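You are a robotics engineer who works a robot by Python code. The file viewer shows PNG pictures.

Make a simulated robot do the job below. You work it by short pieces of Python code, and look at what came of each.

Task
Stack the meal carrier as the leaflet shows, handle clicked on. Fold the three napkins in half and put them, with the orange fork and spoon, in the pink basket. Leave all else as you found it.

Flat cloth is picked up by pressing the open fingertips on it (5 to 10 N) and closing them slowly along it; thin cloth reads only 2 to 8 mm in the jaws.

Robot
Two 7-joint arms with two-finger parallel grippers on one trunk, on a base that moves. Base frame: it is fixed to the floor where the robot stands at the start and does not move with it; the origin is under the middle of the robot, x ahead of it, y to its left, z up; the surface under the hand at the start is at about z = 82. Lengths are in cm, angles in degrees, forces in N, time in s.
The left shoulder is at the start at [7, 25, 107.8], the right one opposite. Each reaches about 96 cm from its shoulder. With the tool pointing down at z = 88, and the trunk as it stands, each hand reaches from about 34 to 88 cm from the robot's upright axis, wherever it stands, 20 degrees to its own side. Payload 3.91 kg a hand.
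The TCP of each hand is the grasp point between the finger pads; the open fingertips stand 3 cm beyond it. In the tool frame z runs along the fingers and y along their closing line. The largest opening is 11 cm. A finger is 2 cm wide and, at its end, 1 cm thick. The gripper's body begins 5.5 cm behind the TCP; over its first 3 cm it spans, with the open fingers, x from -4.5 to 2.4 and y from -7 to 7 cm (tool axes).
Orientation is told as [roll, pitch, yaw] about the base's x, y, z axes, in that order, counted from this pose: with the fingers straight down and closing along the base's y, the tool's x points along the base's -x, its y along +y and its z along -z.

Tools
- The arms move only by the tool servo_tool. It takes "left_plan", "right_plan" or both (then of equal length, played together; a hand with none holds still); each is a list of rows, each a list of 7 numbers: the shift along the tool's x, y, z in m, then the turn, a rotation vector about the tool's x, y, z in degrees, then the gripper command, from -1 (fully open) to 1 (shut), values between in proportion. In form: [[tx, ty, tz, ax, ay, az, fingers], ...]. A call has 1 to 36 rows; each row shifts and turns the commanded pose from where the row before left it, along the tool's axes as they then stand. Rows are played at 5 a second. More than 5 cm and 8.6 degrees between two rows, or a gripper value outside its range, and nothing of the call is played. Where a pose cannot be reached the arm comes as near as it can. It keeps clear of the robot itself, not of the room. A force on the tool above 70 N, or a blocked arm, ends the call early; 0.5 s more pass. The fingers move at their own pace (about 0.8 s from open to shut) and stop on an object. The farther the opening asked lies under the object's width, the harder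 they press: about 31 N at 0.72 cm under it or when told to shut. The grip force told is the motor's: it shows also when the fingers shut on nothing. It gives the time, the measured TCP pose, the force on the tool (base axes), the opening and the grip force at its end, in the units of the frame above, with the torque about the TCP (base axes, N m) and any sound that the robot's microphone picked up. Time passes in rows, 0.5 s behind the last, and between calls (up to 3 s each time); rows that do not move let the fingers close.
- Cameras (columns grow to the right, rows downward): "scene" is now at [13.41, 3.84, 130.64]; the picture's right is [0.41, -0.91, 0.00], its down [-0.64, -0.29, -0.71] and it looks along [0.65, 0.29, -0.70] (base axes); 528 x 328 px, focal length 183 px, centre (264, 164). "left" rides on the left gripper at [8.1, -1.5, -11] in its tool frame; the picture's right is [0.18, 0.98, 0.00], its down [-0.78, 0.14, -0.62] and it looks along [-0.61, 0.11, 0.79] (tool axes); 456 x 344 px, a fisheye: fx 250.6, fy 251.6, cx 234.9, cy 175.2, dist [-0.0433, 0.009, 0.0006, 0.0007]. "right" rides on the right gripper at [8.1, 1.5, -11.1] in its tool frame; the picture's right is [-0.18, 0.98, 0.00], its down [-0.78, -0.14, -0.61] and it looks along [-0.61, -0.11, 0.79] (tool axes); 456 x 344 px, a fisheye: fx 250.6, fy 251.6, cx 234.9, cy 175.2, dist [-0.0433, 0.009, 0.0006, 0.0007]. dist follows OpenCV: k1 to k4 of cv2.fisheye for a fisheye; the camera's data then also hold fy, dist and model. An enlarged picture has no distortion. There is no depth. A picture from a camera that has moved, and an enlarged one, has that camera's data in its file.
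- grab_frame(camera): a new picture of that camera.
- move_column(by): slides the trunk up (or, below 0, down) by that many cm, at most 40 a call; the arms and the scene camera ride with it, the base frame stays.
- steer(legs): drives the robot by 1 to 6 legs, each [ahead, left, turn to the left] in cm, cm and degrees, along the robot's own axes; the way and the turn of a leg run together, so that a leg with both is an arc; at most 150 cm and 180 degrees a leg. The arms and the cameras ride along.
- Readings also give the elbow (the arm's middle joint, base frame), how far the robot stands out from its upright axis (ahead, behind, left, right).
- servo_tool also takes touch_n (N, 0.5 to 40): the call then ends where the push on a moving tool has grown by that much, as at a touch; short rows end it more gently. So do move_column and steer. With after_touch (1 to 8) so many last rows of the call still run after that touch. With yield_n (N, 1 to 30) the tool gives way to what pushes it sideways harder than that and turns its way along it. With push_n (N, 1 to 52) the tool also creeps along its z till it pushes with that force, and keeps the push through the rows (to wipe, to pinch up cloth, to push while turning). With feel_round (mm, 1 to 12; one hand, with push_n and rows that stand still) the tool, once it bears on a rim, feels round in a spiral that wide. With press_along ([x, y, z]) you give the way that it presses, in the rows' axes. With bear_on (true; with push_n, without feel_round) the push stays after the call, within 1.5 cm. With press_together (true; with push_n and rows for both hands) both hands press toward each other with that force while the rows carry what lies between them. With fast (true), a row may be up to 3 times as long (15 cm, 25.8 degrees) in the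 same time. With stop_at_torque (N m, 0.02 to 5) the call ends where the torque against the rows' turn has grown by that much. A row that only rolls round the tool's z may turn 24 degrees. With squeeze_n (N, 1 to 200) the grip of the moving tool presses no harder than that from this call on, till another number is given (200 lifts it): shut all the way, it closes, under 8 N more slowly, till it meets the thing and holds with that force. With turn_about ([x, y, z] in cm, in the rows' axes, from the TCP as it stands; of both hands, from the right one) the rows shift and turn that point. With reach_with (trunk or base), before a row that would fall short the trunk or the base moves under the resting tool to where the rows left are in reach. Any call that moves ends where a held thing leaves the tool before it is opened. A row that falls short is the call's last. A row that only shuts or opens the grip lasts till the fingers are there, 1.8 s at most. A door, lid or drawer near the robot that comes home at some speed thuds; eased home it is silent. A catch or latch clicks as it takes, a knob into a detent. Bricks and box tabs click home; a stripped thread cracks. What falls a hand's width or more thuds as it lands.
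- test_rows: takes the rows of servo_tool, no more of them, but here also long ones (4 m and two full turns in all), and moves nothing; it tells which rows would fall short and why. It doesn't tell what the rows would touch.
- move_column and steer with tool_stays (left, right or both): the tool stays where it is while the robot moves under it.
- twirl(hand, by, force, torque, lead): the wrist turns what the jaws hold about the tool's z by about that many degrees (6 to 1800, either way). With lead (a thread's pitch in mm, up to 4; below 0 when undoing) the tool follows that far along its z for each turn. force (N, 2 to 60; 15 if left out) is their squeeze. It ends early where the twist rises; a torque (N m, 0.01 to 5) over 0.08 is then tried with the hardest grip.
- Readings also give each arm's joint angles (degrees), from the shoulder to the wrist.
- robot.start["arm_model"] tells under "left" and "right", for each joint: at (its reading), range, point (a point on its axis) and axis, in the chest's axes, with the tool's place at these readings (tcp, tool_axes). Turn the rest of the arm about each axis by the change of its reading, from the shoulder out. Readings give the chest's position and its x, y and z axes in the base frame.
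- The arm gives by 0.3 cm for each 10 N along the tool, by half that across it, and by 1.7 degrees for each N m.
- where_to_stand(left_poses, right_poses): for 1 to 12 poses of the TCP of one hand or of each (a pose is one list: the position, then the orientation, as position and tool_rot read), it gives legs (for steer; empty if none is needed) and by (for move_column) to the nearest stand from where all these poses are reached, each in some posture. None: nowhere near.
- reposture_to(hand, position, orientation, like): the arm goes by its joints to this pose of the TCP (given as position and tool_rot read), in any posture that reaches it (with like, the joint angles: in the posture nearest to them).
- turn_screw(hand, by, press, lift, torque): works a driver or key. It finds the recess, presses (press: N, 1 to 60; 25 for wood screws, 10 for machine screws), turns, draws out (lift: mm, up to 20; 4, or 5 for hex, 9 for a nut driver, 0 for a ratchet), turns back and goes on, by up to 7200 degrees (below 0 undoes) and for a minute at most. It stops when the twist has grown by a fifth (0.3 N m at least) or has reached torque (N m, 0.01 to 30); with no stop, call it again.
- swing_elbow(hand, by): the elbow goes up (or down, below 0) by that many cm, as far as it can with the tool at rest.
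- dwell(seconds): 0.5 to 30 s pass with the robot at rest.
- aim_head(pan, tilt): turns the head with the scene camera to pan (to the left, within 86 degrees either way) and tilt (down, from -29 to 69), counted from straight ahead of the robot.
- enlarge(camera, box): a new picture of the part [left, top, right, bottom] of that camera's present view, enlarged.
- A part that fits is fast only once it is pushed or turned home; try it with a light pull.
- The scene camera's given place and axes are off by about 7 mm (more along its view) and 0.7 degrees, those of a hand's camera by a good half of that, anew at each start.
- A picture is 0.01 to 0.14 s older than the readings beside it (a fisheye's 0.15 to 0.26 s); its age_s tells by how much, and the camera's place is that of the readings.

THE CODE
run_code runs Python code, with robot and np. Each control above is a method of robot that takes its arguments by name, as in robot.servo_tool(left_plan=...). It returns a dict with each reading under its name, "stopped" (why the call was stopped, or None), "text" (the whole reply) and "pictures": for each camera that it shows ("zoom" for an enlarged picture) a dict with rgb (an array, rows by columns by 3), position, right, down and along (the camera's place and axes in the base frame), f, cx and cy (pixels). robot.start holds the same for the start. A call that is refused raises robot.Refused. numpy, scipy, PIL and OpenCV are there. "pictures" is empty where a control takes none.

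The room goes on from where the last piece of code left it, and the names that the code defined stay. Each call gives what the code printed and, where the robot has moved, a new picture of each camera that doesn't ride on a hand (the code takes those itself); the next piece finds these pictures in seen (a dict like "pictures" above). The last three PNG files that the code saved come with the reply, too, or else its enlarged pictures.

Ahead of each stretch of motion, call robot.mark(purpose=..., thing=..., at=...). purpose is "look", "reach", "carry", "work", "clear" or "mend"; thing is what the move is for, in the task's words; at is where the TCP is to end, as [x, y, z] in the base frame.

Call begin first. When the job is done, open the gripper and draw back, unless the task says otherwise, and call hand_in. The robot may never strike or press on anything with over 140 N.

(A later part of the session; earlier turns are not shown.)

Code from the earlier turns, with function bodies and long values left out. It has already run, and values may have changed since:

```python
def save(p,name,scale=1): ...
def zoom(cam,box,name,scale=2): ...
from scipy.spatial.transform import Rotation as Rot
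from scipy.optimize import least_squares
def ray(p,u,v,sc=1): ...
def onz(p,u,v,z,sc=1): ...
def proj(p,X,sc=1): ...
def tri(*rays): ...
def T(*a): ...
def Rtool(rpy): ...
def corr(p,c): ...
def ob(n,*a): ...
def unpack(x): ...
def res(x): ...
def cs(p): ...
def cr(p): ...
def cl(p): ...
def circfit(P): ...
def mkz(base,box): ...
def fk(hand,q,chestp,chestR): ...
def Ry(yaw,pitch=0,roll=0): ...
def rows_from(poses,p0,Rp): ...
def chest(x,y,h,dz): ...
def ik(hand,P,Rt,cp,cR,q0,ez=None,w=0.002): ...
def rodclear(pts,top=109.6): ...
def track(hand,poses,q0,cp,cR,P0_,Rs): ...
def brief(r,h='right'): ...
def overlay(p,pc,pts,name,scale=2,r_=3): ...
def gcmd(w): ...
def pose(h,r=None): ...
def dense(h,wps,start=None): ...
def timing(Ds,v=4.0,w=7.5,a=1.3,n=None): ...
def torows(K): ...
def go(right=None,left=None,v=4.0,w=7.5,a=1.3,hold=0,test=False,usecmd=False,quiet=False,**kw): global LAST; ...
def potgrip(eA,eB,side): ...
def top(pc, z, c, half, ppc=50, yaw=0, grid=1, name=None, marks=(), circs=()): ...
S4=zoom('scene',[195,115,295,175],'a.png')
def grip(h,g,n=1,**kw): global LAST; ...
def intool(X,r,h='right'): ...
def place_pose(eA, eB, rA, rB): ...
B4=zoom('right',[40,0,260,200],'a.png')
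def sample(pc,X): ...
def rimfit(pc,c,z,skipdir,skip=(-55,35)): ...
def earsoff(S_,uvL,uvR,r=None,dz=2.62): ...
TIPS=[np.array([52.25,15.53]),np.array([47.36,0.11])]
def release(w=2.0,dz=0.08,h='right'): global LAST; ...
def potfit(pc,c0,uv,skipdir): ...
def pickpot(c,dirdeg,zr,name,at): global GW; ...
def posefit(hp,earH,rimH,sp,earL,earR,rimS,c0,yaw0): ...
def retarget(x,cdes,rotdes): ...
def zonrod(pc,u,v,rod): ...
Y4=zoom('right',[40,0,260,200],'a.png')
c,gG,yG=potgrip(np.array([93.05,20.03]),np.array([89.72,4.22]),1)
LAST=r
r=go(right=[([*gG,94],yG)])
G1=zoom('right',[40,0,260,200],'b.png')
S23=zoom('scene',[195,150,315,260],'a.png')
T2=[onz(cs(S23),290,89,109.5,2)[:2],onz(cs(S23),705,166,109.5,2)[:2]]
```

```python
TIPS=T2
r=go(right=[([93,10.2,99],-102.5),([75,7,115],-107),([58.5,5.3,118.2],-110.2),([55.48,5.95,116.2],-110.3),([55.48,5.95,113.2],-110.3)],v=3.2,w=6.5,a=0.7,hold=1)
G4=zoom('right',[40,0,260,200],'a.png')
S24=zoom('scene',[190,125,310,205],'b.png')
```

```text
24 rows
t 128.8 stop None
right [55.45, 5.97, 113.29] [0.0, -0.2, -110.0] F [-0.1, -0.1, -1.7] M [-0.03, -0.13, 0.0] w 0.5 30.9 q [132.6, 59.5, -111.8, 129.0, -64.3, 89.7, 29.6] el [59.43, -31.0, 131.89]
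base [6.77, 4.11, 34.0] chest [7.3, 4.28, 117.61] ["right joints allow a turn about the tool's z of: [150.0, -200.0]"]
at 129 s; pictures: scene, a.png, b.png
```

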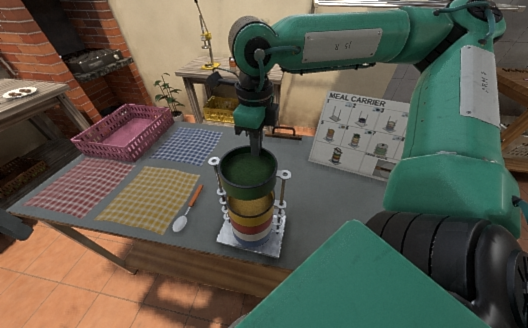

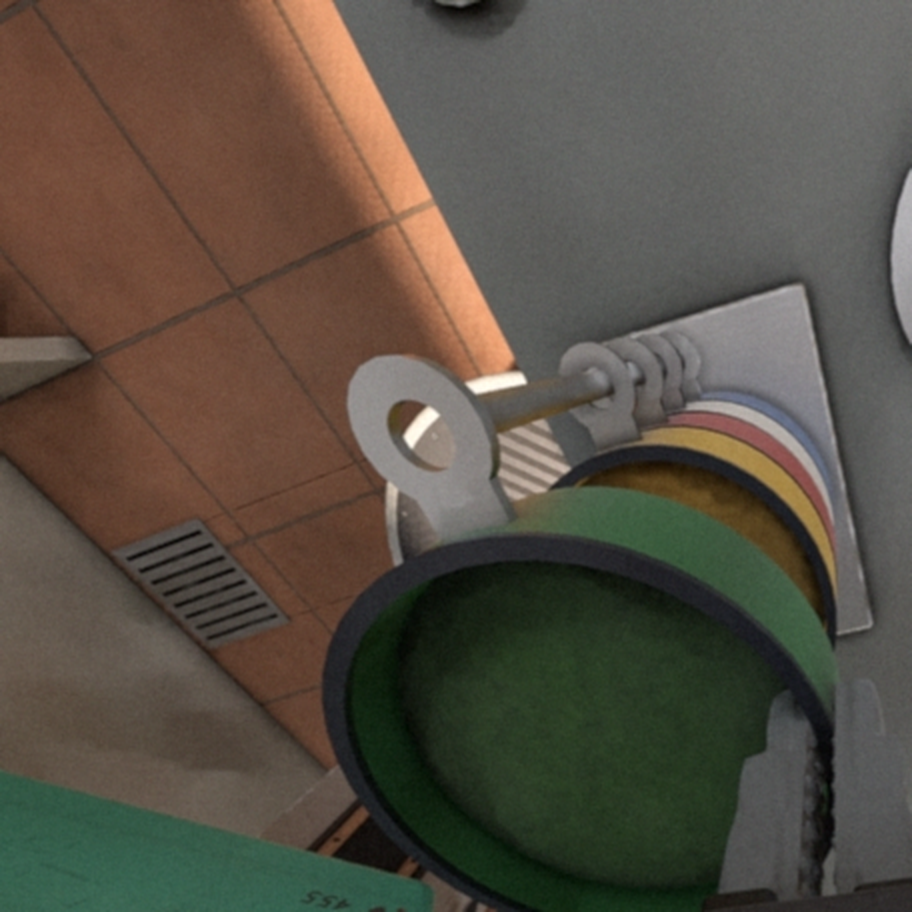

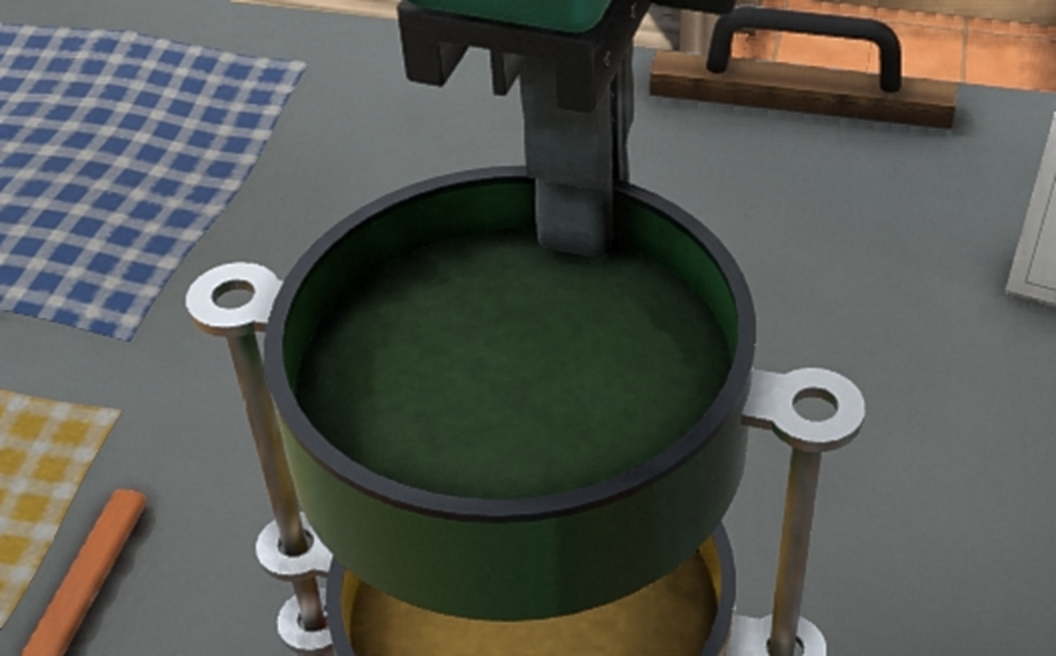

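```python
earsoff(S24,(233,293),(815,404),dz=2.62)
xg=posefit(cr(G4),(421,435),[(323,690),(346,612),(420,551),(520,534),(640,552),(760,622),(361,810),(445,880)],cs(S24),(233,293),(815,404),[(265,345),(755,330),(480,521),(360,495),(640,485),(380,203),(700,222)],[50,7.8,111.7],-17)
print(retarget(xg[0],[49.79,7.865,111.2],[-0.2,0.2,-17.7]))
print('hand view of plate',onz(cr(G4),803,285,82.75,2),'was (yellow)',onz(cr(Y4),803,291,82.75,2),'(blue)',onz(cr(B4),803,294,82.75,2))
print('hand view of plate FR',onz(cr(G4),872,627,82.75,2),'was (yellow)',onz(cr(Y4),871,634,82.75,2),'(blue)',onz(cr(B4),866,636,82.75,2))
```

```text
ears [ 52.34  15.43 110.67] [ 47.29   0.02 110.67] len 16.22 off L [ 0.16 -0.01] off R [-0.06 -0.05]
c [ 49.73   7.85 111.81] rot [ -0.2   -0.26 -17.71] d [-0.06 -0.12 -0.13] rms 2.5
 ears [ 52.2   15.55 110.78] [ 47.28   0.14 110.84]
(array([ 55.52,   5.98, 112.63]), array([  -0.46,   -0.22, -109.98]))
hand view of plate [59.25 15.15 82.75] was (yellow) [59.3  15.27 82.75] (blue) [59.21 15.13 82.75]
hand view of plate FR [53.41 -3.31 82.75] was (yellow) [53.33 -3.4  82.75] (blue) [53.13 -3.54 82.75]
at 129 s; pictures: none, as the robot has not moved
```

```python
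E_=[-0.1,-0.1,-110.0];xy=[55.48,5.99]
r=go(right=[([*xy,112.0],E_),([*xy,107.6],E_)],v=1.5,a=0.35,touch_n=3.5)
if not r['stopped']:
    r=go(right=[([*xy,106.1],E_)],v=0.25,a=0.3,touch_n=4)
S25=zoom('scene',[195,140,315,260],'a.png')
```

```text
8 rows
t 131.7 stop None
right [55.54, 5.99, 107.58] [0.1, -0.2, -110.0] F [0.0, -0.3, -1.7] M [0.0, -0.12, 0.0] w 0.5 30.9 q [127.7, 60.0, -115.8, 132.0, -71.7, 84.2, 31.1] el [60.29, -30.61, 129.98]
base [6.77, 4.11, 34.0] chest [7.32, 4.28, 117.51] ["right joints allow a turn about the tool's z of: [150.0, -200.0]"]
7 rows
t 133.5 stop stopped in row 7 (right hand): the force on the tool changed by as much as was asked; the commanded pose now lies on the row's line, as far along as the tool got
right [55.5, 6.01, 106.67] [-0.3, 0.0, -110.1] F [0.0, 0.2, -1.9] M [-0.07, -0.12, 0.0] w 0.5 31.4 q [126.5, 60.4, -116.0, 132.3, -72.8, 83.2, 31.2] el [60.51, -30.71, 129.51]
base [6.77, 4.11, 34.0] chest [7.31, 4.28, 117.51] ["right joints allow a turn about the tool's z of: [150.0, -200.0]", "stopped in row 7 (right hand): the force on the tool changed by as much as was asked; the commanded pose now lies on the row's line, as far along as the tool got"]
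at 134 s; pictures: scene, a.png
```

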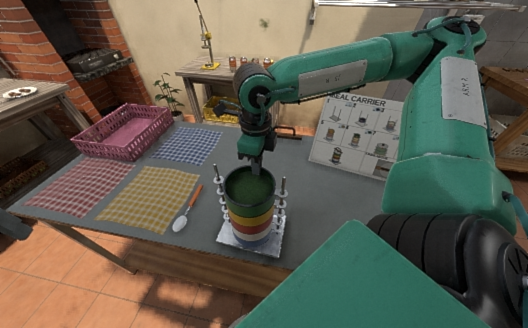

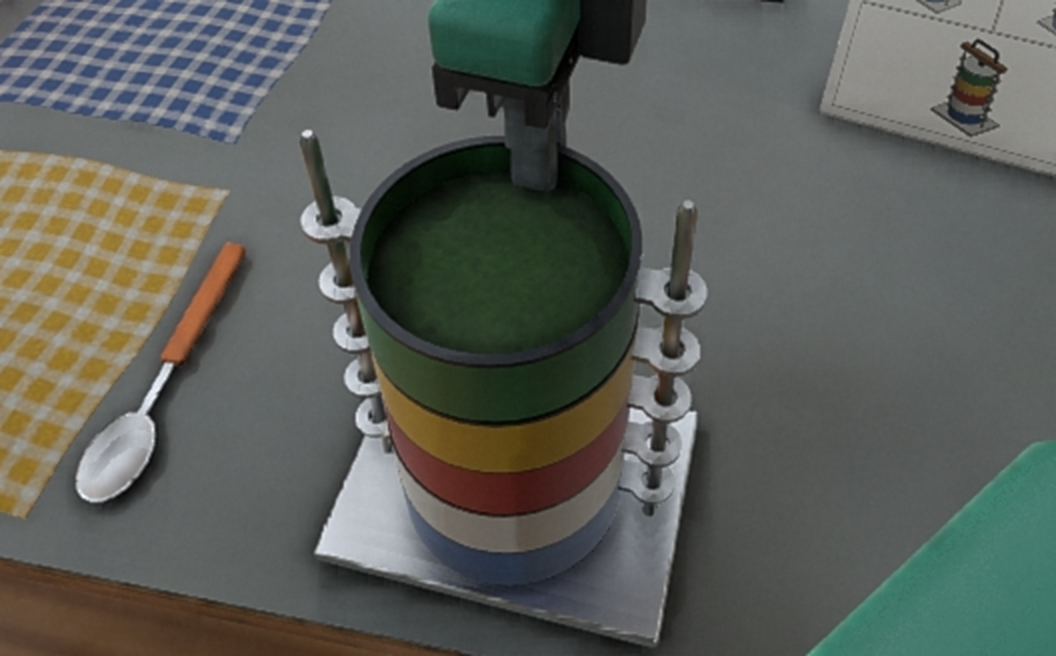

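```python
robot.mark(purpose='clear',thing='green pot',at=[55.5,6,110])
release(dz=0.12)
robot.mark(purpose='reach',thing='lid',at=[69.45,10.55,86.3])
r=go(right=[([55.5,6.0,109.3],-110),([61,6.3,109.5],-109,gcmd(2.6)),([68.5,10,100],-107.5,gcmd(4.5)),([69.4,10.55,92],-107.5,gcmd(4.5))])
LD1=zoom('right',[140,50,320,230],'b.png')
S26=zoom('scene',[195,140,315,260],'a.png')
```

```text
t 135.1 stop None
right [55.51, 5.99, 106.52] [-0.4, 0.0, -110.1] F [-0.7, 0.6, 2.1] M [0.04, 0.01, 0.0] w 2.02 0.5 q [126.2, 60.6, -116.1, 132.3, -73.0, 83.1, 31.1] el [60.5, -30.78, 129.39]
base [6.77, 4.11, 34.0] chest [7.25, 4.3, 117.52] ["right joints allow a turn about the tool's z of: [140.0, -200.0]"]
11 rows
t 137.8 stop None
right [69.49, 10.44, 91.93] [0.2, 0.1, -107.5] F [-0.1, -0.3, 0.7] M [0.05, 0.0, 0.0] w 4.45 0.0 q [107.0, 52.9, -122.0, 108.2, -86.1, 69.4, 13.5] el [64.61, -24.2, 124.0]
base [6.77, 4.11, 34.0] chest [7.34, 4.34, 117.5] ["right joints allow a turn about the tool's z of: [160.0, -180.0]"]
at 138 s; pictures: scene, b.png, a.png
```

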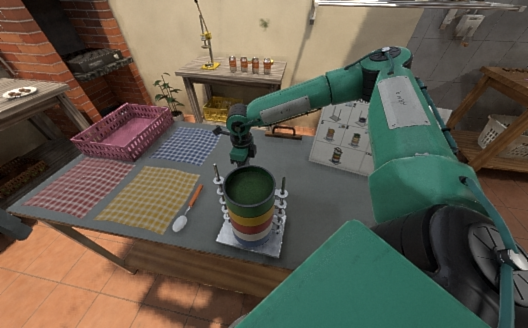

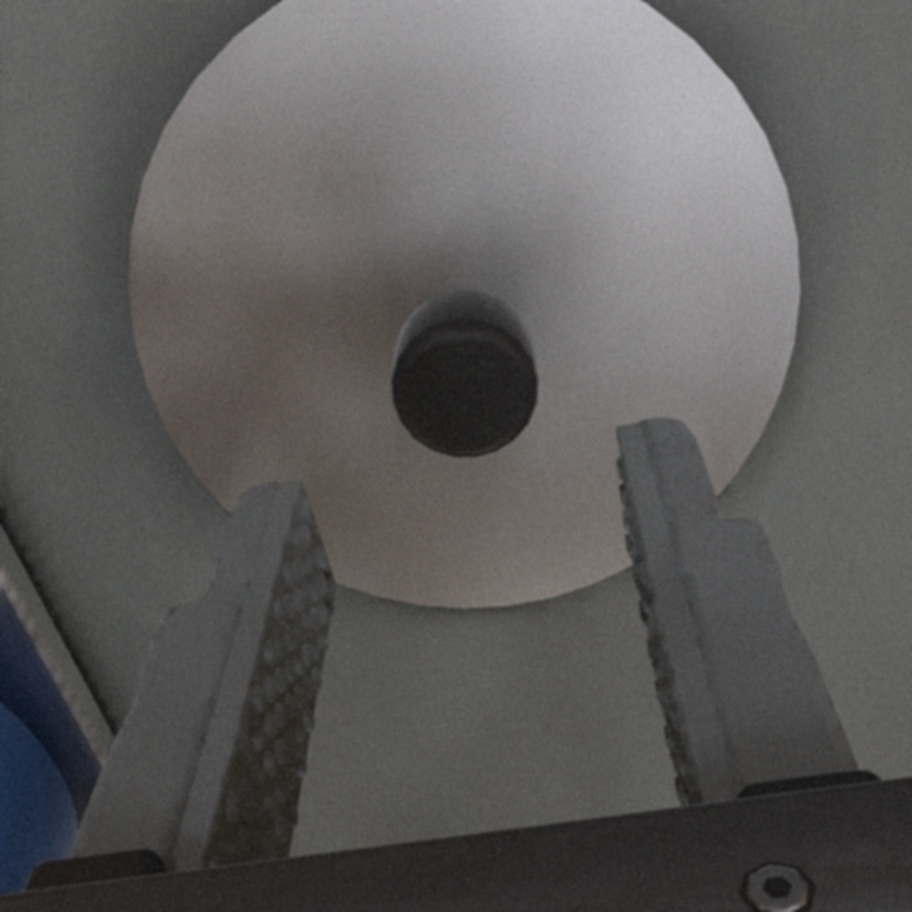

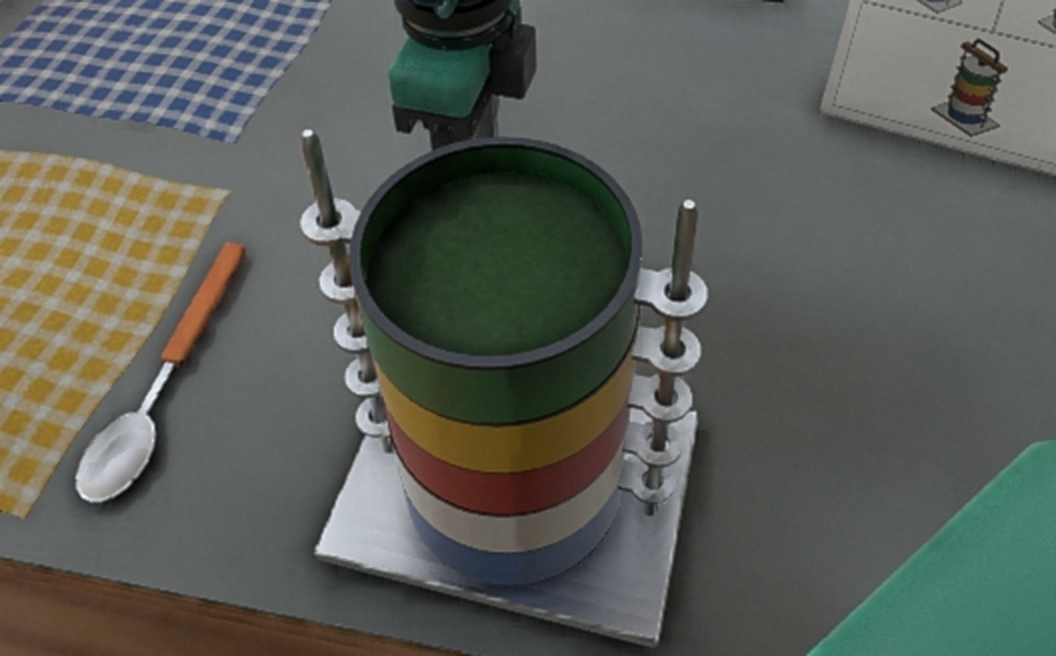

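```python
pts=[(130,280),(160,135),(240,30),(700,40),(770,140),(800,290),(765,420),(470,607),(175,440),(380,596),(580,590)]
for z_ in(82.4,82.7,83):print(z_,circfit([onz(cr(LD1),u,v,z_,2) for u,v in pts]))
for z_ in(84.8,85.1,85.4):print(z_,circfit([onz(cr(LD1),u,v,z_,2) for u,v in[(392,387),(538,387),(465,457),(465,322)]]))
for z_ in(82.7,83,83.3):print('knob base',z_,circfit([onz(cr(LD1),u,v,z_,2) for u,v in[(465,290),(415,312),(515,312),(400,340),(531,340)]]))
print('green rim',rimfit(cs(S26),[49.8,7.8],105.05,0,(0,0)))
```

```text
82.4 (array([69.5 , 10.51]), np.float64(6.421955376424072))
82.7 (array([69.56, 10.62]), np.float64(6.327077487664465))
83 (array([69.62, 10.72]), np.float64(6.232199598904171))
84.8 (array([69.5 , 10.51]), np.float64(1.2856180586316481))
85.1 (array([69.56, 10.63]), np.float64(1.2640785590533412))
85.4 (array([69.63, 10.75]), np.float64(1.2425390594787098))
knob base 82.7 (array([69.38, 10.31]), np.float64(1.2981204743876023))
knob base 83 (array([69.45, 10.42]), np.float64(1.2786544681300287))
knob base 83.3 (array([69.51, 10.53]), np.float64(1.2591884618724971))
green rim (array([49.64,  7.8 ]), np.float64(6.073173192527263), 0.012444778855371652)
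at 138 s; pictures: none, as the robot has not moved
```

```python
r=go(right=[([69.51,10.53,86.5],-107.5)],touch_n=4)
if not r['stopped']:
    r=grip('right',1,2);GL=LAST
    LD2=zoom('right',[120,40,340,260],'b.png')
    if r['right_grip_width']>1.8:
        robot.mark(purpose='carry',thing='lid',at=[49.7,7.9,109.4])
        r=go(right=[([69,10.3,96],-107.5),([65,7,112],-107.5),([56,6.5,116.3],-107.5),([49.7,7.9,114.5],-107.5),([49.67,7.9,111],-107.5)],v=3.2,a=0.8,hold=1)
        LD3=zoom('right',[120,40,340,260],'c.png')
        S27=zoom('scene',[200,140,300,220],'a.png')
```

```text
5 rows
t 140.5 stop None
right [69.49, 10.58, 86.49] [0.2, 0.1, -107.5] F [0.2, -0.1, 0.1] M [0.01, 0.03, 0.01] w 4.45 0.1 q [101.8, 51.0, -124.1, 106.1, -90.0, 64.0, 14.7] el [65.31, -22.81, 121.9]
base [6.77, 4.11, 34.0] chest [7.35, 4.35, 117.54] ["right joints allow a turn about the tool's z of: [160.0, -180.0]"]
t 141.2 stop None
right [69.49, 10.55, 86.48] [0.2, 0.1, -107.5] F [0.5, 0.6, 0.6] M [-0.02, 0.06, -0.02] w 2.46 30.8 q [101.8, 51.0, -124.1, 106.1, -89.9, 64.0, 14.6] el [65.31, -22.81, 121.9]
base [6.77, 4.11, 34.0] chest [7.34, 4.35, 117.54] ["right joints allow a turn about the tool's z of: [160.0, -180.0]"]
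20 rows
t 145.6 stop None
right [49.78, 8.08, 111.08] [0.0, -0.1, -107.5] F [-0.2, 0.2, -0.5] M [-0.03, -0.03, 0.01] w 2.46 31.2 q [130.8, 53.7, -110.2, 135.3, -64.0, 83.6, 37.7] el [60.5, -27.29, 133.48]
base [6.77, 4.11, 34.0] chest [7.29, 4.32, 117.55] ["right joints allow a turn about the tool's z of: [150.0, -210.0]"]
at 146 s; pictures: scene, b.png, c.png, a.png
```

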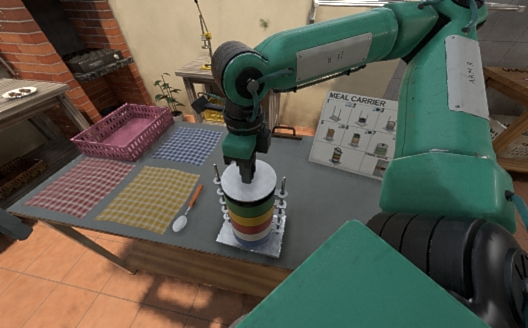

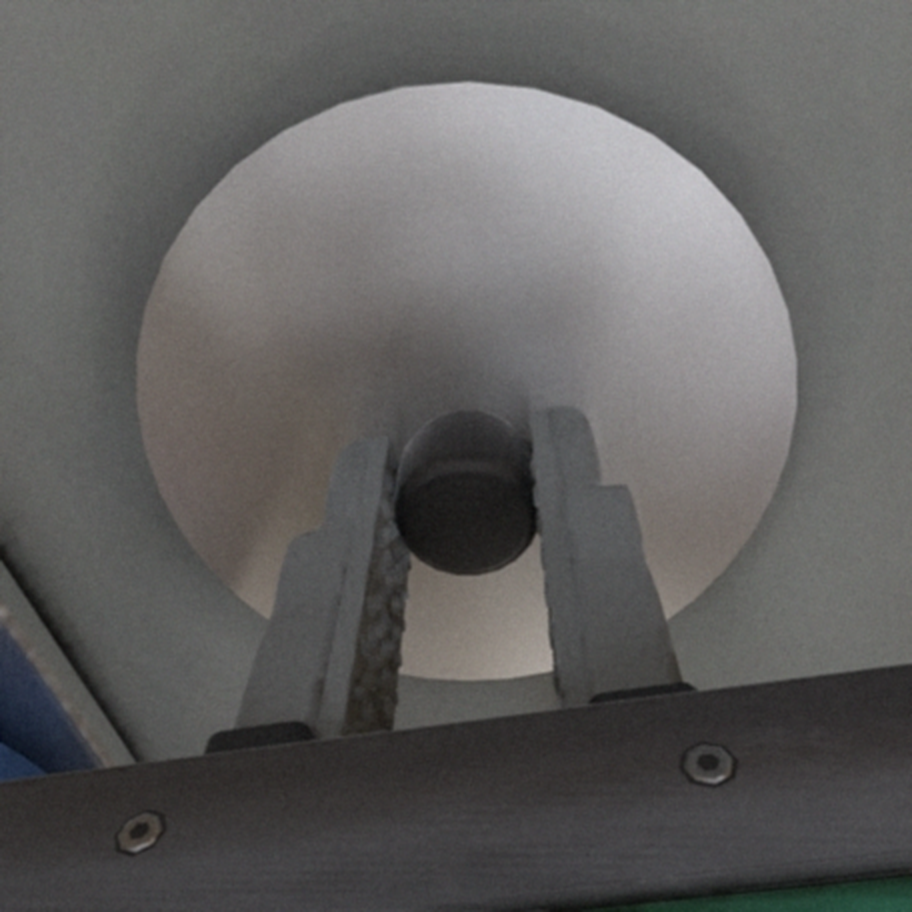

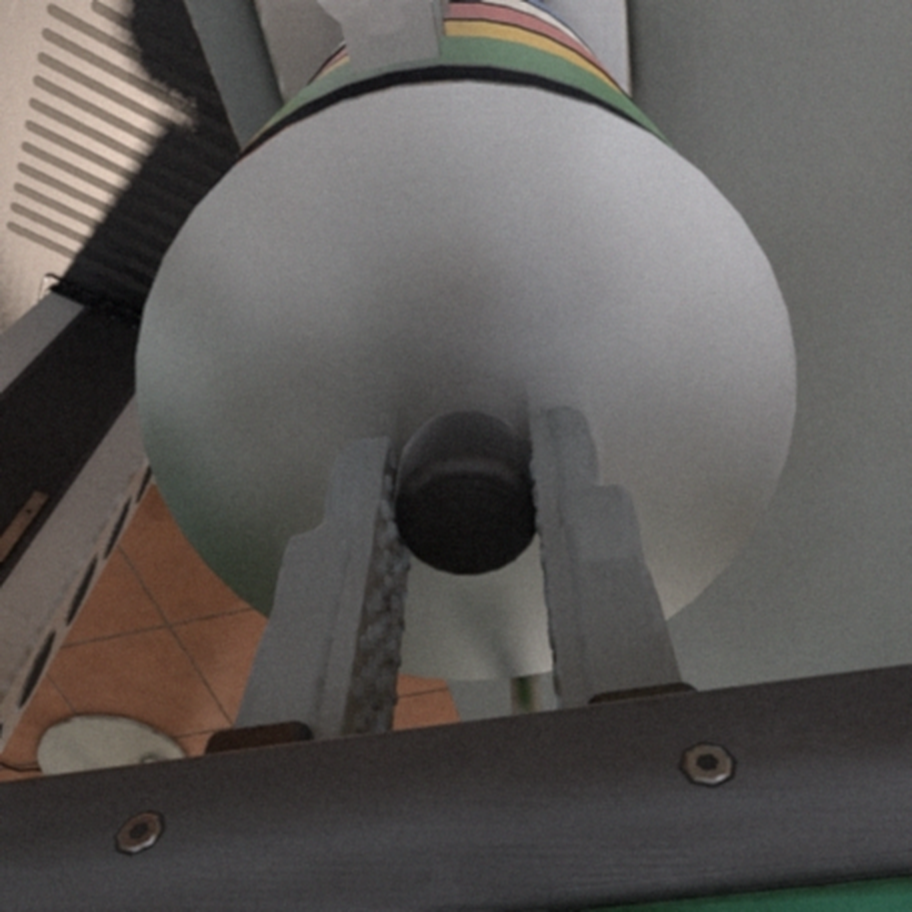

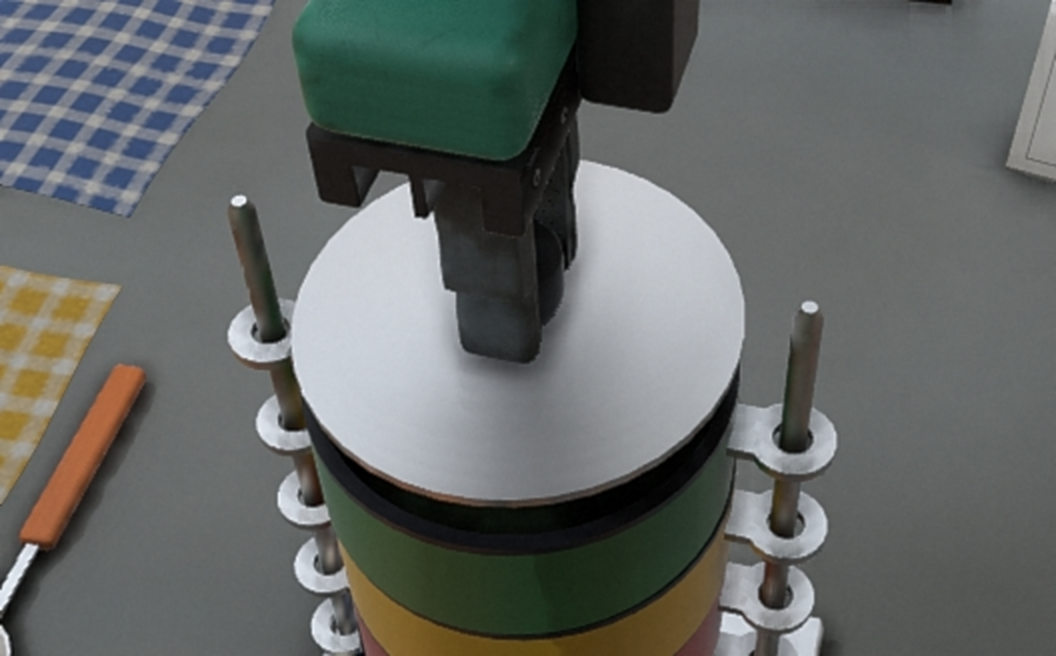

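```python
zl=111.08-86.48+82.45
print('hand lid',circfit([onz(cr(LD3),u,v,zl,2) for u,v in[(136,370),(165,255),(245,160),(470,81),(690,160),(770,255),(796,370),(760,515),(475,681),(180,520)]]))
for z_ in(104.9,105.1):
    print('hand rim outer dist',[round(float(np.linalg.norm(onz(cr(LD3),u,v,z_,2)[:2]-[49.67,7.9])),2) for u,v in[(470,64),(330,90),(260,133),(600,95),(650,128)]])
for z_ in(zl-.25,zl-.1,zl):
    print('scene lid',z_,circfit([onz(cs(S27),u,v,z_,2) for u,v in[(292,335),(330,237),(400,185),(600,164),(690,210),(745,315),(690,440),(500,500),(350,450)]]))
print('scene rim',rimfit(cs(S26),[49.8,7.8],104.9,0,(0,0)))
```

```text
hand lid (array([49.78,  7.92]), np.float64(6.426618297020373))
hand rim outer dist [6.47, 6.5, 6.52, 6.48, 6.44]
hand rim outer dist [6.5, 6.52, 6.53, 6.49, 6.45]
scene lid 106.8 (array([50.07,  7.76]), np.float64(6.439622468223484))
scene lid 106.95 (array([49.94,  7.76]), np.float64(6.4097532250307205))
scene lid 107.05 (array([49.85,  7.75]), np.float64(6.3898403962354084))
scene rim (array([49.77,  7.81]), np.float64(6.101813214314321), 0.01818758712582591)
at 146 s; pictures: none, as the robot has not moved
```

```python
r=go(right=[([49.62,8.1,110.4],-107.5),([49.62,8.1,108.8],-107.5)],v=0.3,a=0.3,touch_n=3.5)
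S28=zoom('scene',[200,140,300,220],'a.png')
```

```text
9 rows
t 147.8 stop stopped in row 9 (right hand): the force on the tool changed by as much as was asked; the commanded pose now lies on the row's line, as far along as the tool got
right [49.62, 8.09, 109.36] [-0.1, 0.0, -107.5] F [0.1, -0.1, -0.4] M [0.05, 0.02, -0.01] w 2.46 31.0 q [129.8, 53.4, -112.0, 136.6, -66.4, 81.4, 38.6] el [60.81, -27.0, 133.19]
base [6.77, 4.11, 34.0] chest [7.3, 4.3, 117.54] ["right joints allow a turn about the tool's z of: [150.0, -210.0]", "stopped in row 9 (right hand): the force on the tool changed by as much as was asked; the commanded pose now lies on the row's line, as far along as the tool got"]
at 148 s; pictures: scene, a.png
```

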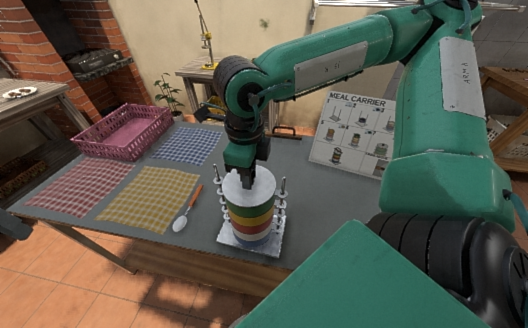

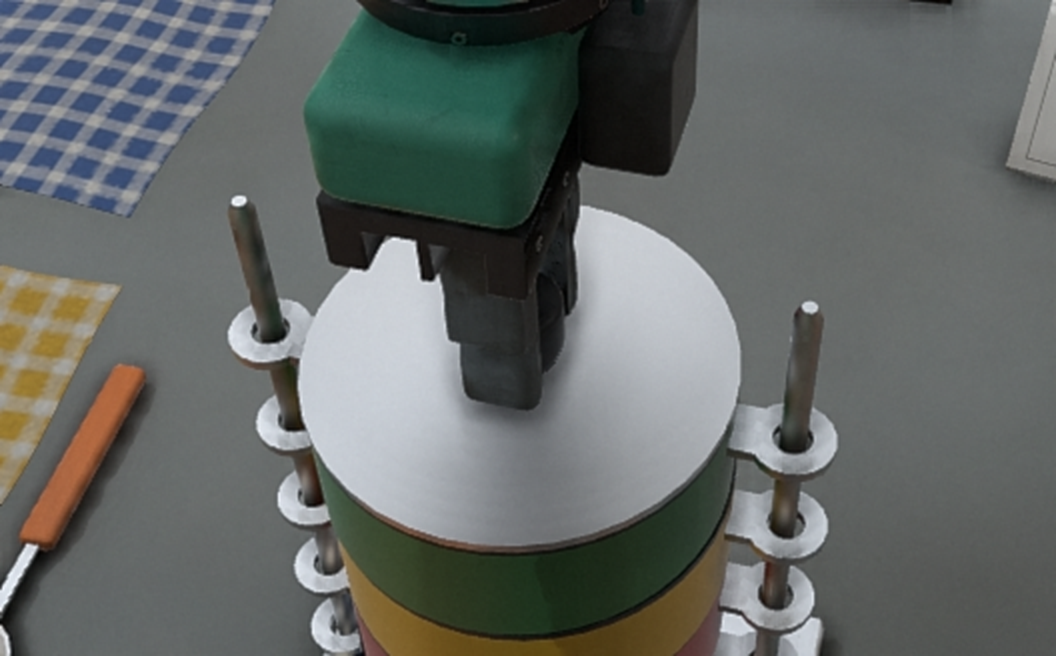

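```python
a_,b_=onz(cs(S4),500,256,81.6,2),onz(cs(S4),892,274,81.6,2);print(a_,b_)
print(onz(cs(S24),651,94,81.6,2),onz(cs(S24),952,127,81.6,2))
robot.mark(purpose='clear',thing='lid',at=[49.6,8.1,113])
release(w=4.5,dz=0.05)
robot.mark(purpose='reach',thing='handle',at=[99.3,-9.1,86.7])
r=go(right=[([49.62,8.1,112],-107.5),([58,5.4,113],-107),([88,-5.3,102],-104.5),([99.2,-9.1,95.5],-104)])
HD1=zoom('right',[120,20,340,240],'b.png')
S29=zoom('scene',[200,140,300,220],'a.png')
```

```text
[100.76   0.58  81.6 ] [ 96.08 -18.24  81.6 ]
[100.71   0.41  81.6 ] [ 96.14 -18.27  81.6 ]
t 148.7 stop None
right [49.59, 8.12, 109.27] [-0.1, -0.1, -107.5] F [0.0, -0.2, 0.4] M [0.03, 0.0, 0.0] w 4.46 0.0 q [129.6, 53.3, -112.1, 136.6, -66.5, 81.4, 38.6] el [60.81, -27.0, 133.19]
base [6.77, 4.11, 34.0] chest [7.28, 4.3, 117.54] ["right joints allow a turn about the tool's z of: [150.0, -210.0]"]
18 rows
t 152.8 stop None
right [99.25, -9.34, 95.35] [-0.3, -0.1, -104.3] F [-0.2, -0.1, 0.4] M [0.02, -0.01, 0.0] w 4.46 0.0 q [99.1, 52.6, -116.9, 47.1, -72.3, 79.7, -49.9] el [65.19, -23.59, 120.8]
base [6.76, 4.11, 34.0] chest [7.4, 4.27, 117.58] ["right joints allow a turn about the tool's z of: [220.0, -120.0]"]
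at 153 s; pictures: scene, b.png, a.png
```

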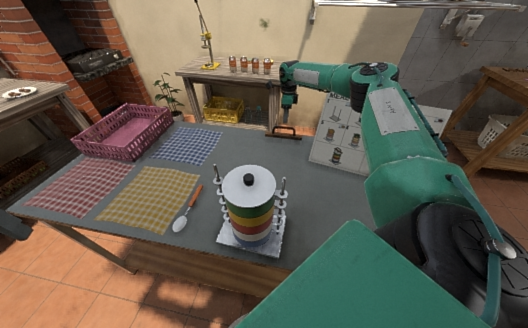

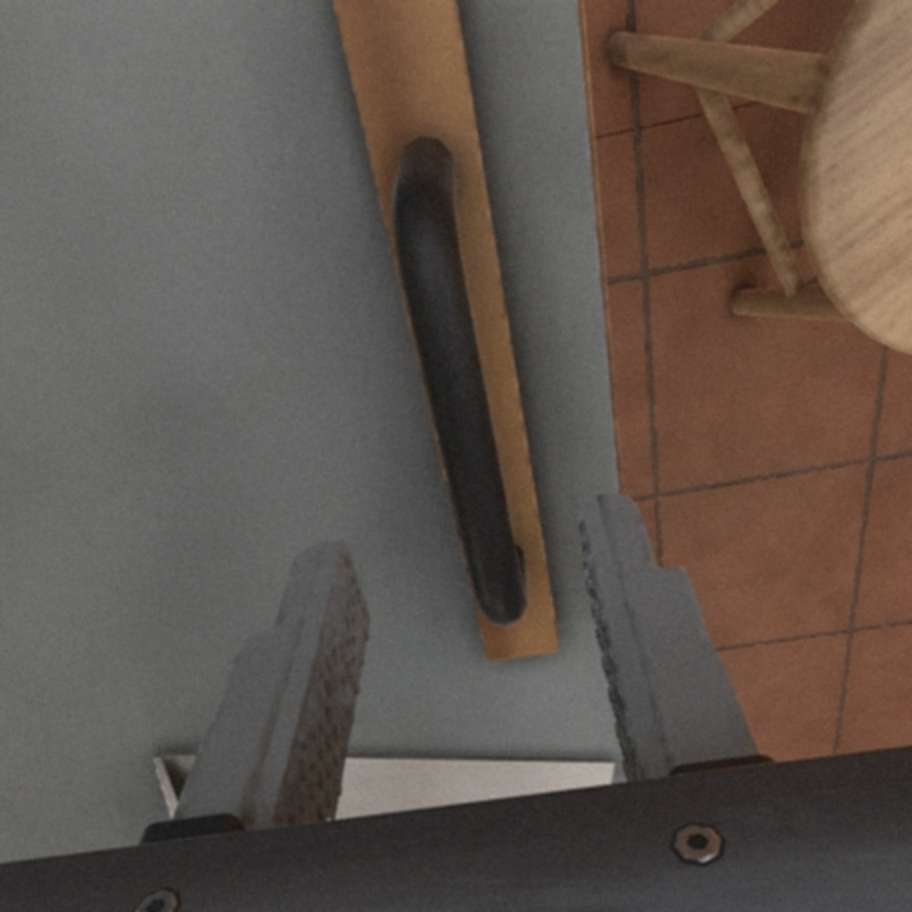

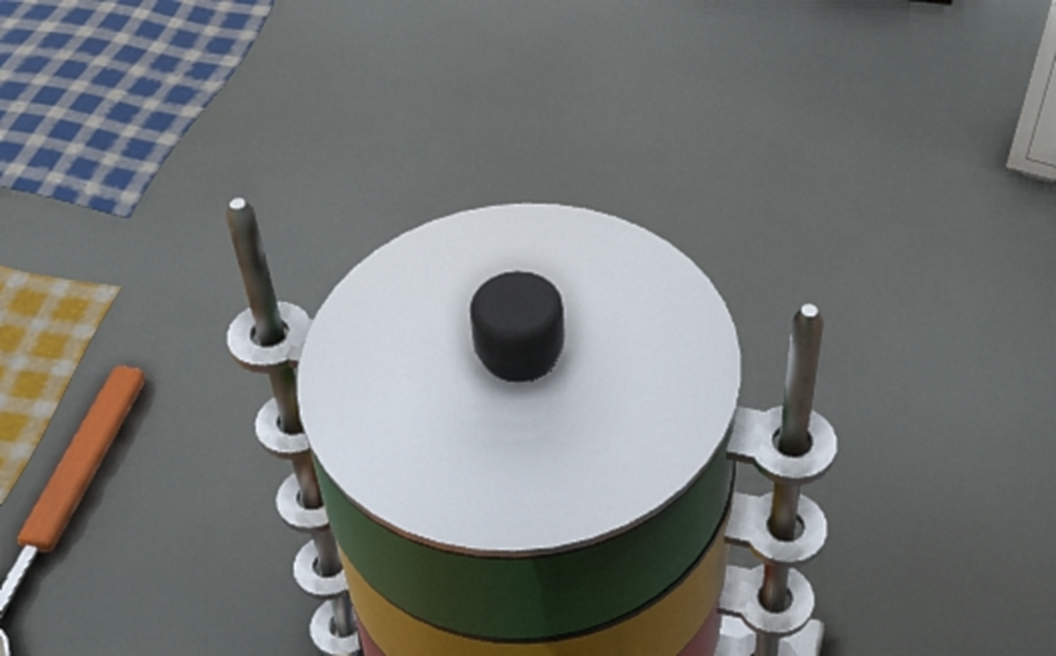

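```python
HD2=zoom('right',[125,0,325,190],'b.png')
S30=zoom('scene',[255,110,315,148],'a.png')
```

```text
at 153 s; pictures: b.png, a.png
```

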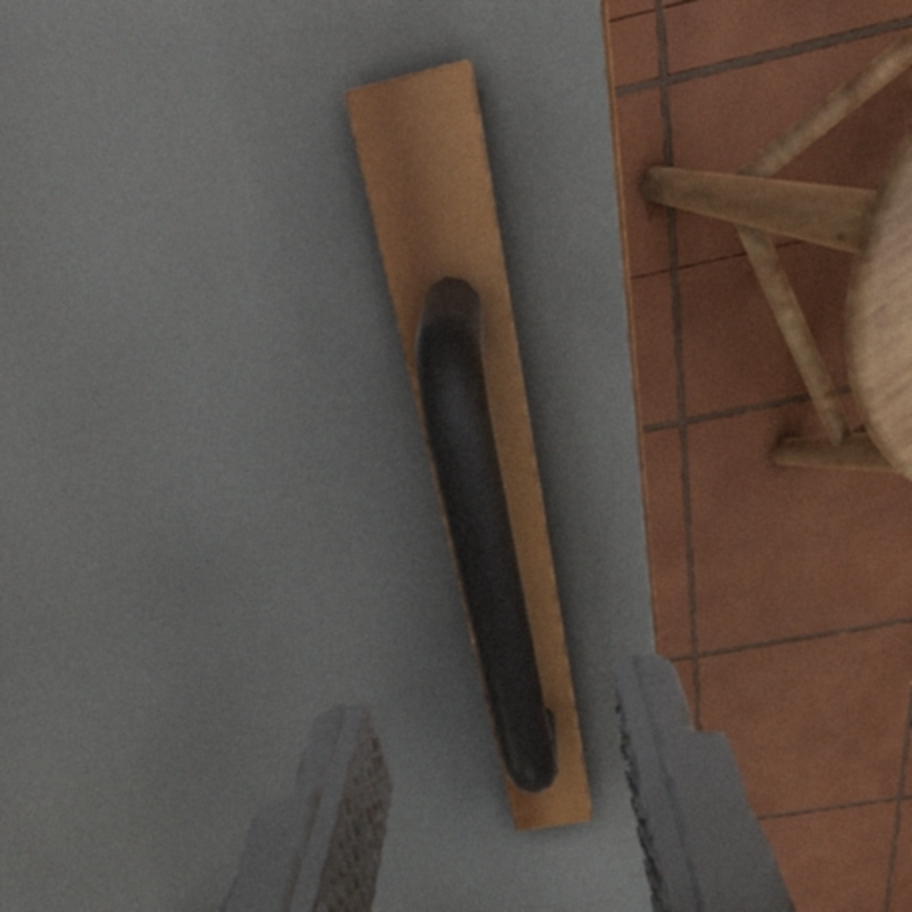

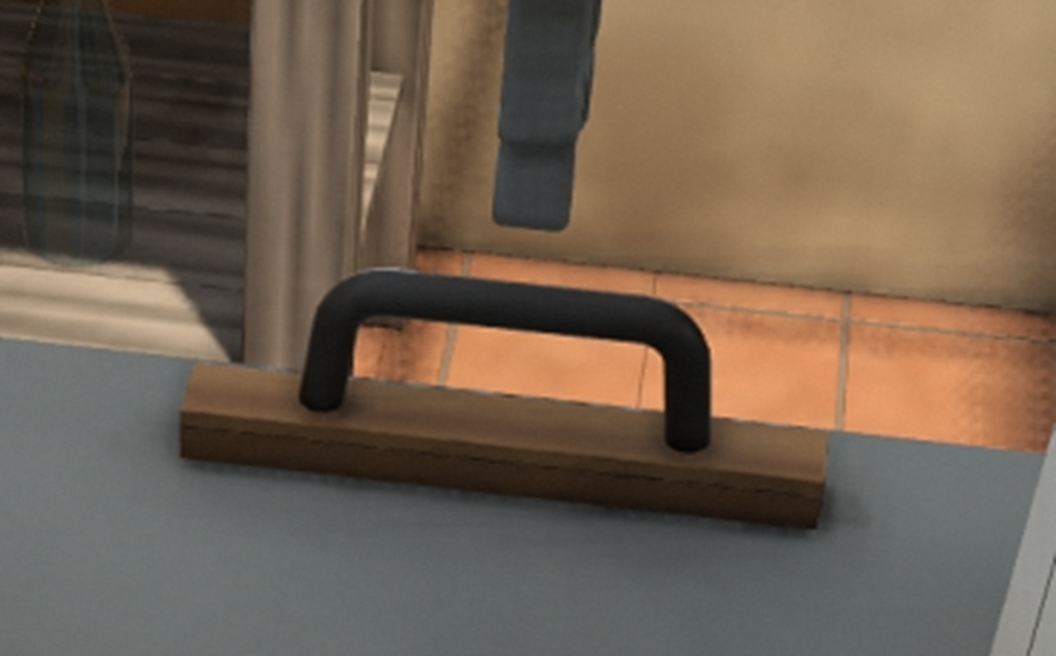

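```python
hp=cr(HD2);sp=cs(S30)
cor=[((347,94),(181,410)),((471,60),(193,365)),((516,830),(825,481)),((591,820),(828,431))]
for a_,b_ in cor:print(T((hp,*a_),(sp,*b_)))
for z_ in(83.2,83.45,83.7):
    Q=np.array([onz(hp,*a_,z_,2) for a_,b_ in cor]);d=(Q[0]+Q[1]-Q[2]-Q[3])/2
    print(z_,'c',Q.mean(0),'len',np.linalg.norm(d).round(2),'dir',np.degrees(np.arctan2(d[1],d[0])).round(2),'w',np.linalg.norm(Q[0]-Q[1]).round(2),np.linalg.norm(Q[2]-Q[3]).round(2))
A=onz(sp,181,457,81.6,2);B=onz(sp,818,528,81.6,2);print(A,B,np.linalg.norm(A-B))
print('top',zonrod(sp,181,410,A[:2]),zonrod(sp,825,481,B[:2]),'seam',zonrod(sp,181,423,A[:2]))
M=(A+B)/2+np.array([.97,-.24,0])*1.3
print('loop top/bottom edge',zonrod(sp,515,283,M[:2]),zonrod(sp,515,328,M[:2]),'tip',zonrod(sp,531,228,np.array([99.25,-9.34])-3.2*np.array([.97,-.24])))
```

```text
(array([100.47,   0.5 ,  83.45]), [0.03, 0.03])
(array([102.97,  -0.06,  83.34]), [0.01, 0.01])
(array([ 95.77, -18.11,  83.45]), [0.06, 0.06])
(array([ 98.24, -18.75,  83.45]), [0.04, 0.04])
83.2 c [99.32 -9.15 83.2 ] len 19.41 dir 75.8 w 2.59 2.58
83.45 c [99.36 -9.07 83.45] len 19.2 dir 75.8 w 2.57 2.55
83.7 c [99.4  -8.99 83.7 ] len 18.98 dir 75.8 w 2.54 2.52
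[100.63   0.45  81.6 ] [ 95.99 -18.28  81.6 ] 19.29367209186279
top 83.34 83.32 seam 82.86
loop top/bottom edge 88.14 86.61 tip 92.17
at 153 s; pictures: none, as the robot has not moved
```

```python
r=go(right=[([99.36,-9.07,91.5],-104.2),([99.36,-9.07,86.68],-104.2,gcmd(3.6))],touch_n=4)
if not r['stopped']:
    r=grip('right',1,2);GH=LAST
    HD3=zoom('right',[125,0,325,200],'b.png')
    S31=zoom('scene',[255,110,315,148],'a.png')
```

```text
6 rows
t 157.3 stop None
right [99.3, -8.97, 86.89] [0.1, -0.1, -104.3] F [-0.2, -0.4, 0.1] M [0.05, -0.02, 0.0] w 3.76 0.0 q [90.8, 50.0, -118.0, 43.3, -69.1, 71.8, -51.6] el [65.8, -21.8, 117.02]
base [6.77, 4.11, 34.0] chest [7.4, 4.28, 117.54] ["right joints allow a turn about the tool's z of: [230.0, -120.0]"]
t 158.3 stop None
right [99.32, -8.96, 87.04] [0.0, -0.1, -104.3] F [0.7, 0.7, 3.0] M [-0.03, -0.01, 0.01] w 1.28 30.7 q [90.8, 50.0, -117.9, 43.1, -69.1, 72.0, -51.8] el [65.78, -21.72, 116.99]
base [6.77, 4.11, 34.0] chest [7.37, 4.29, 117.55] ["right joints allow a turn about the tool's z of: [230.0, -120.0]"]
at 158 s; pictures: scene, b.png, a.png
```

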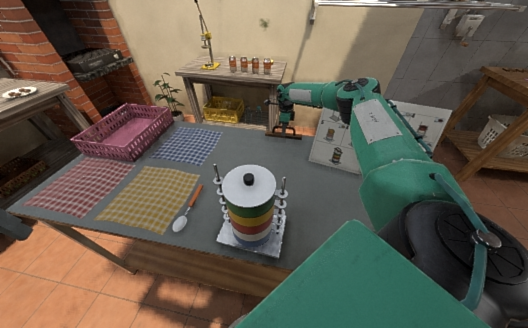

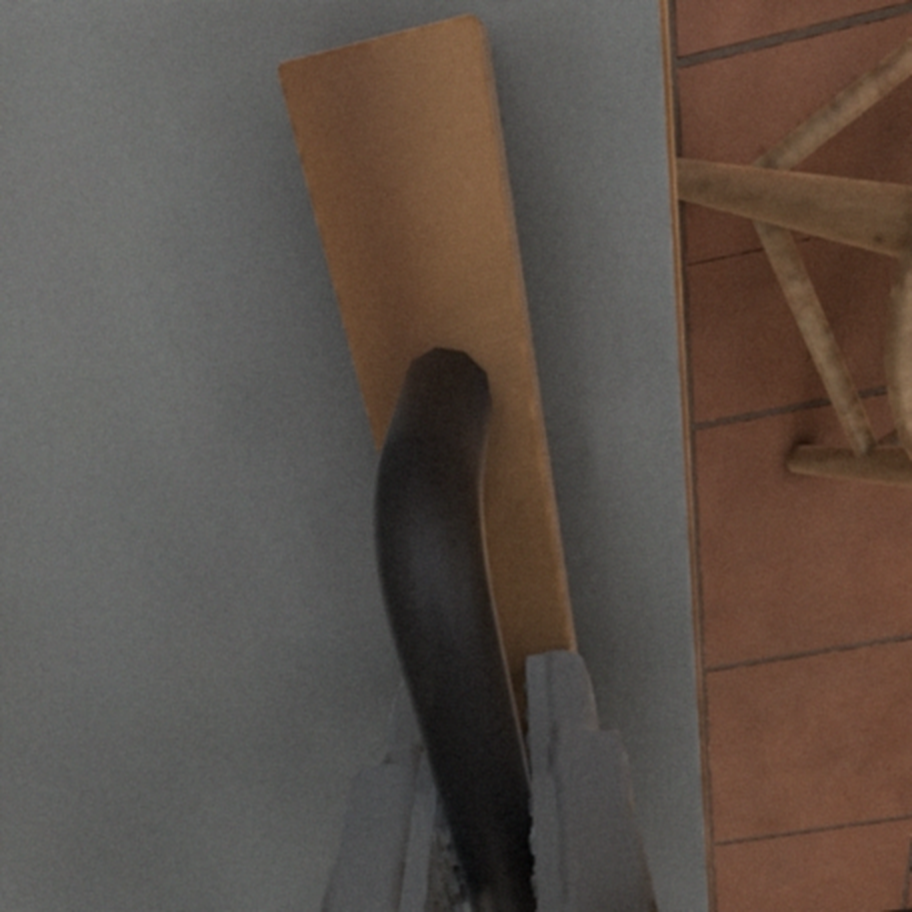

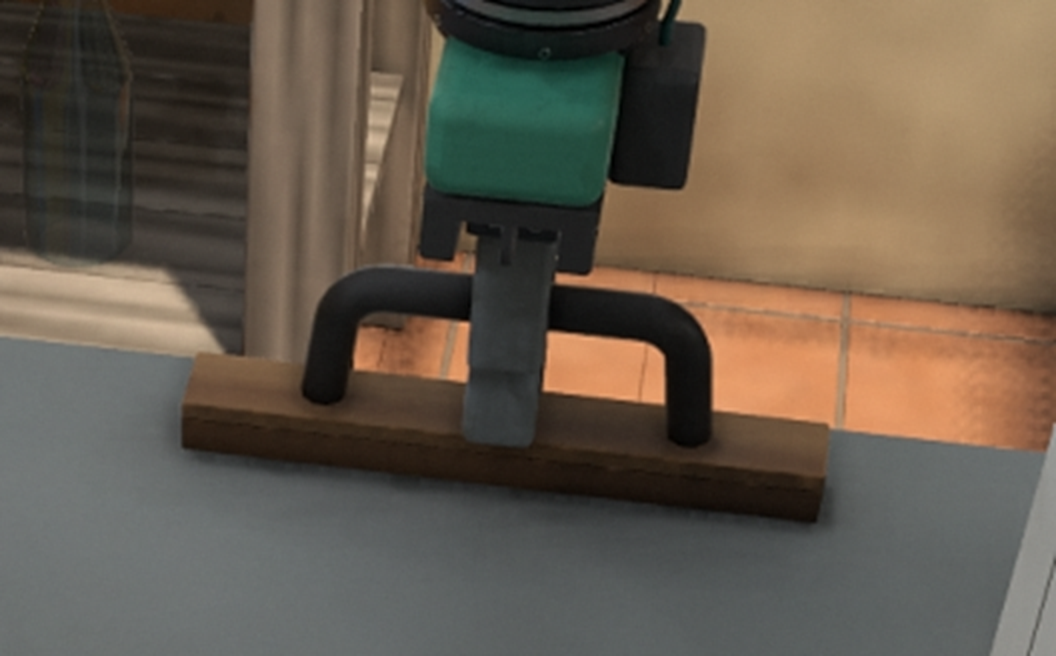

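```python
Lb,Wb,Hb=9.6,1.28,1.8
# bar frame: x = away from robot, y = left, origin on top centre
BC={'TLn':[-Wb,Lb,0],'TLf':[Wb,Lb,0],'TRn':[-Wb,-Lb,0],'TRf':[Wb,-Lb,0],'BLn':[-Wb,Lb,-Hb],'BRn':[-Wb,-Lb,-Hb],'footL':[0,5.5,0],'footR':[0,-5.5,0]}
def barfit(obs,x0,r=None,d0=None,loopz=None):
    p,e=pose('right',r);Rt=Rtool(e)
    def f(x):
        Rm=Rot.from_euler('ZYX',x[3:6],degrees=True);ee=[]
        for cam,pc,k,u,v in obs:
            X=Rm.apply(BC[k])+x[:3]+(x[6:9] if cam=='s' else 0);ee+=list((proj(pc,X,2)[0]-[u,v])/2)
        ee+=list((x[6:9]-(d0 if d0 is not None else 0))/(.03 if d0 is not None else .2))
        if loopz:
            for yy in(-1,1): ee.append((Rt.T@(Rm.apply([0,yy,loopz])+x[:3]-p))[1]/.04)
        return ee
    s=least_squares(f,[*x0,0,0,0]);print('c',s.x[:3],'yaw,pitch,roll',s.x[3:6],'d',s.x[6:9],'res',np.round(s.fun,1));return s.x
x1=barfit([('h',cr(HD2),'TLn',347,94),('h',cr(HD2),'TLf',471,60),('h',cr(HD2),'TRn',516,830),('h',cr(HD2),'TRf',591,820)]+[('s',cs(S30),k,u,v) for k,u,v in(('TLn',181,410),('TLf',193,365),('TRn',825,481),('TRf',828,431),('BLn',181,457),('BRn',818,528))],[99.36,-9.07,83.45,-14.2,0,0])
x2=barfit([('h',cr(HD3),'TLn',278,66),('h',cr(HD3),'TLf',480,13)]+[('s',cs(S31),k,u,v) for k,u,v in(('TLn',183,404),('TLf',198,352),('TRn',826,476),('TRf',830,425),('BLn',183,448),('BRn',818,521))],x1[:6],d0=x1[6:9])
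x3=barfit([('h',cr(HD3),'TLn',278,66),('h',cr(HD3),'TLf',480,13)]+[('s',cs(S31),k,u,v) for k,u,v in(('TLn',183,404),('TLf',198,352),('TRn',826,476),('TRf',830,425),('BLn',183,448),('BRn',818,521))],x1[:6],d0=x1[6:9],loopz=4.0)
```

```text
c [99.37 -9.07 83.43] yaw,pitch,roll [-14.15   0.81  -0.24] d [-0.06 -0.06  0.09] res [-0.1 -0.7 -0.1  0.7  0.2  0.5  0.2 -0.3 -0.1 -0.   1.3 -1.   0.  -0.6 -0.  -0.3 -0.3  1.2 -0.9  0.8 -0.3 -0.3  0.4]
c [99.69 -9.17 83.44] yaw,pitch,roll [-14.07  -1.58   0.26] d [-0.06 -0.06  0.08] res [ 1.  -0.4 -1.1  0.2  0.5 -1.2  0.4  0.   0.1 -0.3 -0.2 -0.9  0.3  0.7 -0.6  1.2 -0.2  0.3 -0.2]
c [99.58 -9.14 83.53] yaw,pitch,roll [-14.74  -4.05  -0.23] d [-0.06 -0.05  0.08] res [ 1.  -1.1 -1.5  0.7  0.2 -0.5  0.5 -0.7 -0.1  0.4  0.3 -1.7  0.4  0.7 -0.5  1.2 -0.1  0.4 -0.2  0.1  0.5]
at 158 s; pictures: none, as the robot has not moved
```

```python
def retarget2(c,ypr,cdes,yprdes):
    p,e=pose('right');dR=Rot.from_euler('ZYX',yprdes,degrees=True)*Rot.from_euler('ZYX',ypr,degrees=True).inv()
    return np.array(cdes)+dR.apply(p-np.array(c)),(dR*Rot.from_euler('xyz',e,degrees=True)).as_euler('xyz',degrees=True)
P_,E_=retarget2([99.60,-9.14,83.52],[-14.3,-4,0],[49.77,7.87,112.4],[-17.55,0,0]);print(P_,E_)
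robot.mark(purpose='carry',thing='handle',at=[*P_[:2],P_[2]-2.3])
p,e=pose('right')
r=go(right=[(p+[0,0,3],e),([90,-5.5,103],(e+E_)/2),([66,2.6,118],E_),([52.5,7,118.5],E_),(P_,E_)],v=3.6,a=0.8,hold=1)
HD4=zoom('right',[125,0,325,200],'b.png')
S32=zoom('scene',[200,125,305,200],'a.png')
```

```text
[ 49.74   7.99 115.93] [  -4.     -0.1  -107.54]
25 rows
t 164.1 stop None
right [49.6, 7.67, 115.58] [-3.9, 0.1, -107.1] F [-0.3, 0.1, -0.9] M [-0.01, -0.03, 0.0] w 1.28 30.8 q [136.0, 55.1, -109.0, 131.8, -55.1, 86.1, 33.0] el [59.09, -29.0, 134.69]
base [6.77, 4.11, 34.0] chest [7.28, 4.3, 117.46] ["right joints allow a turn about the tool's z of: [150.0, -220.0]"]
at 164 s; pictures: scene, b.png, a.png
```

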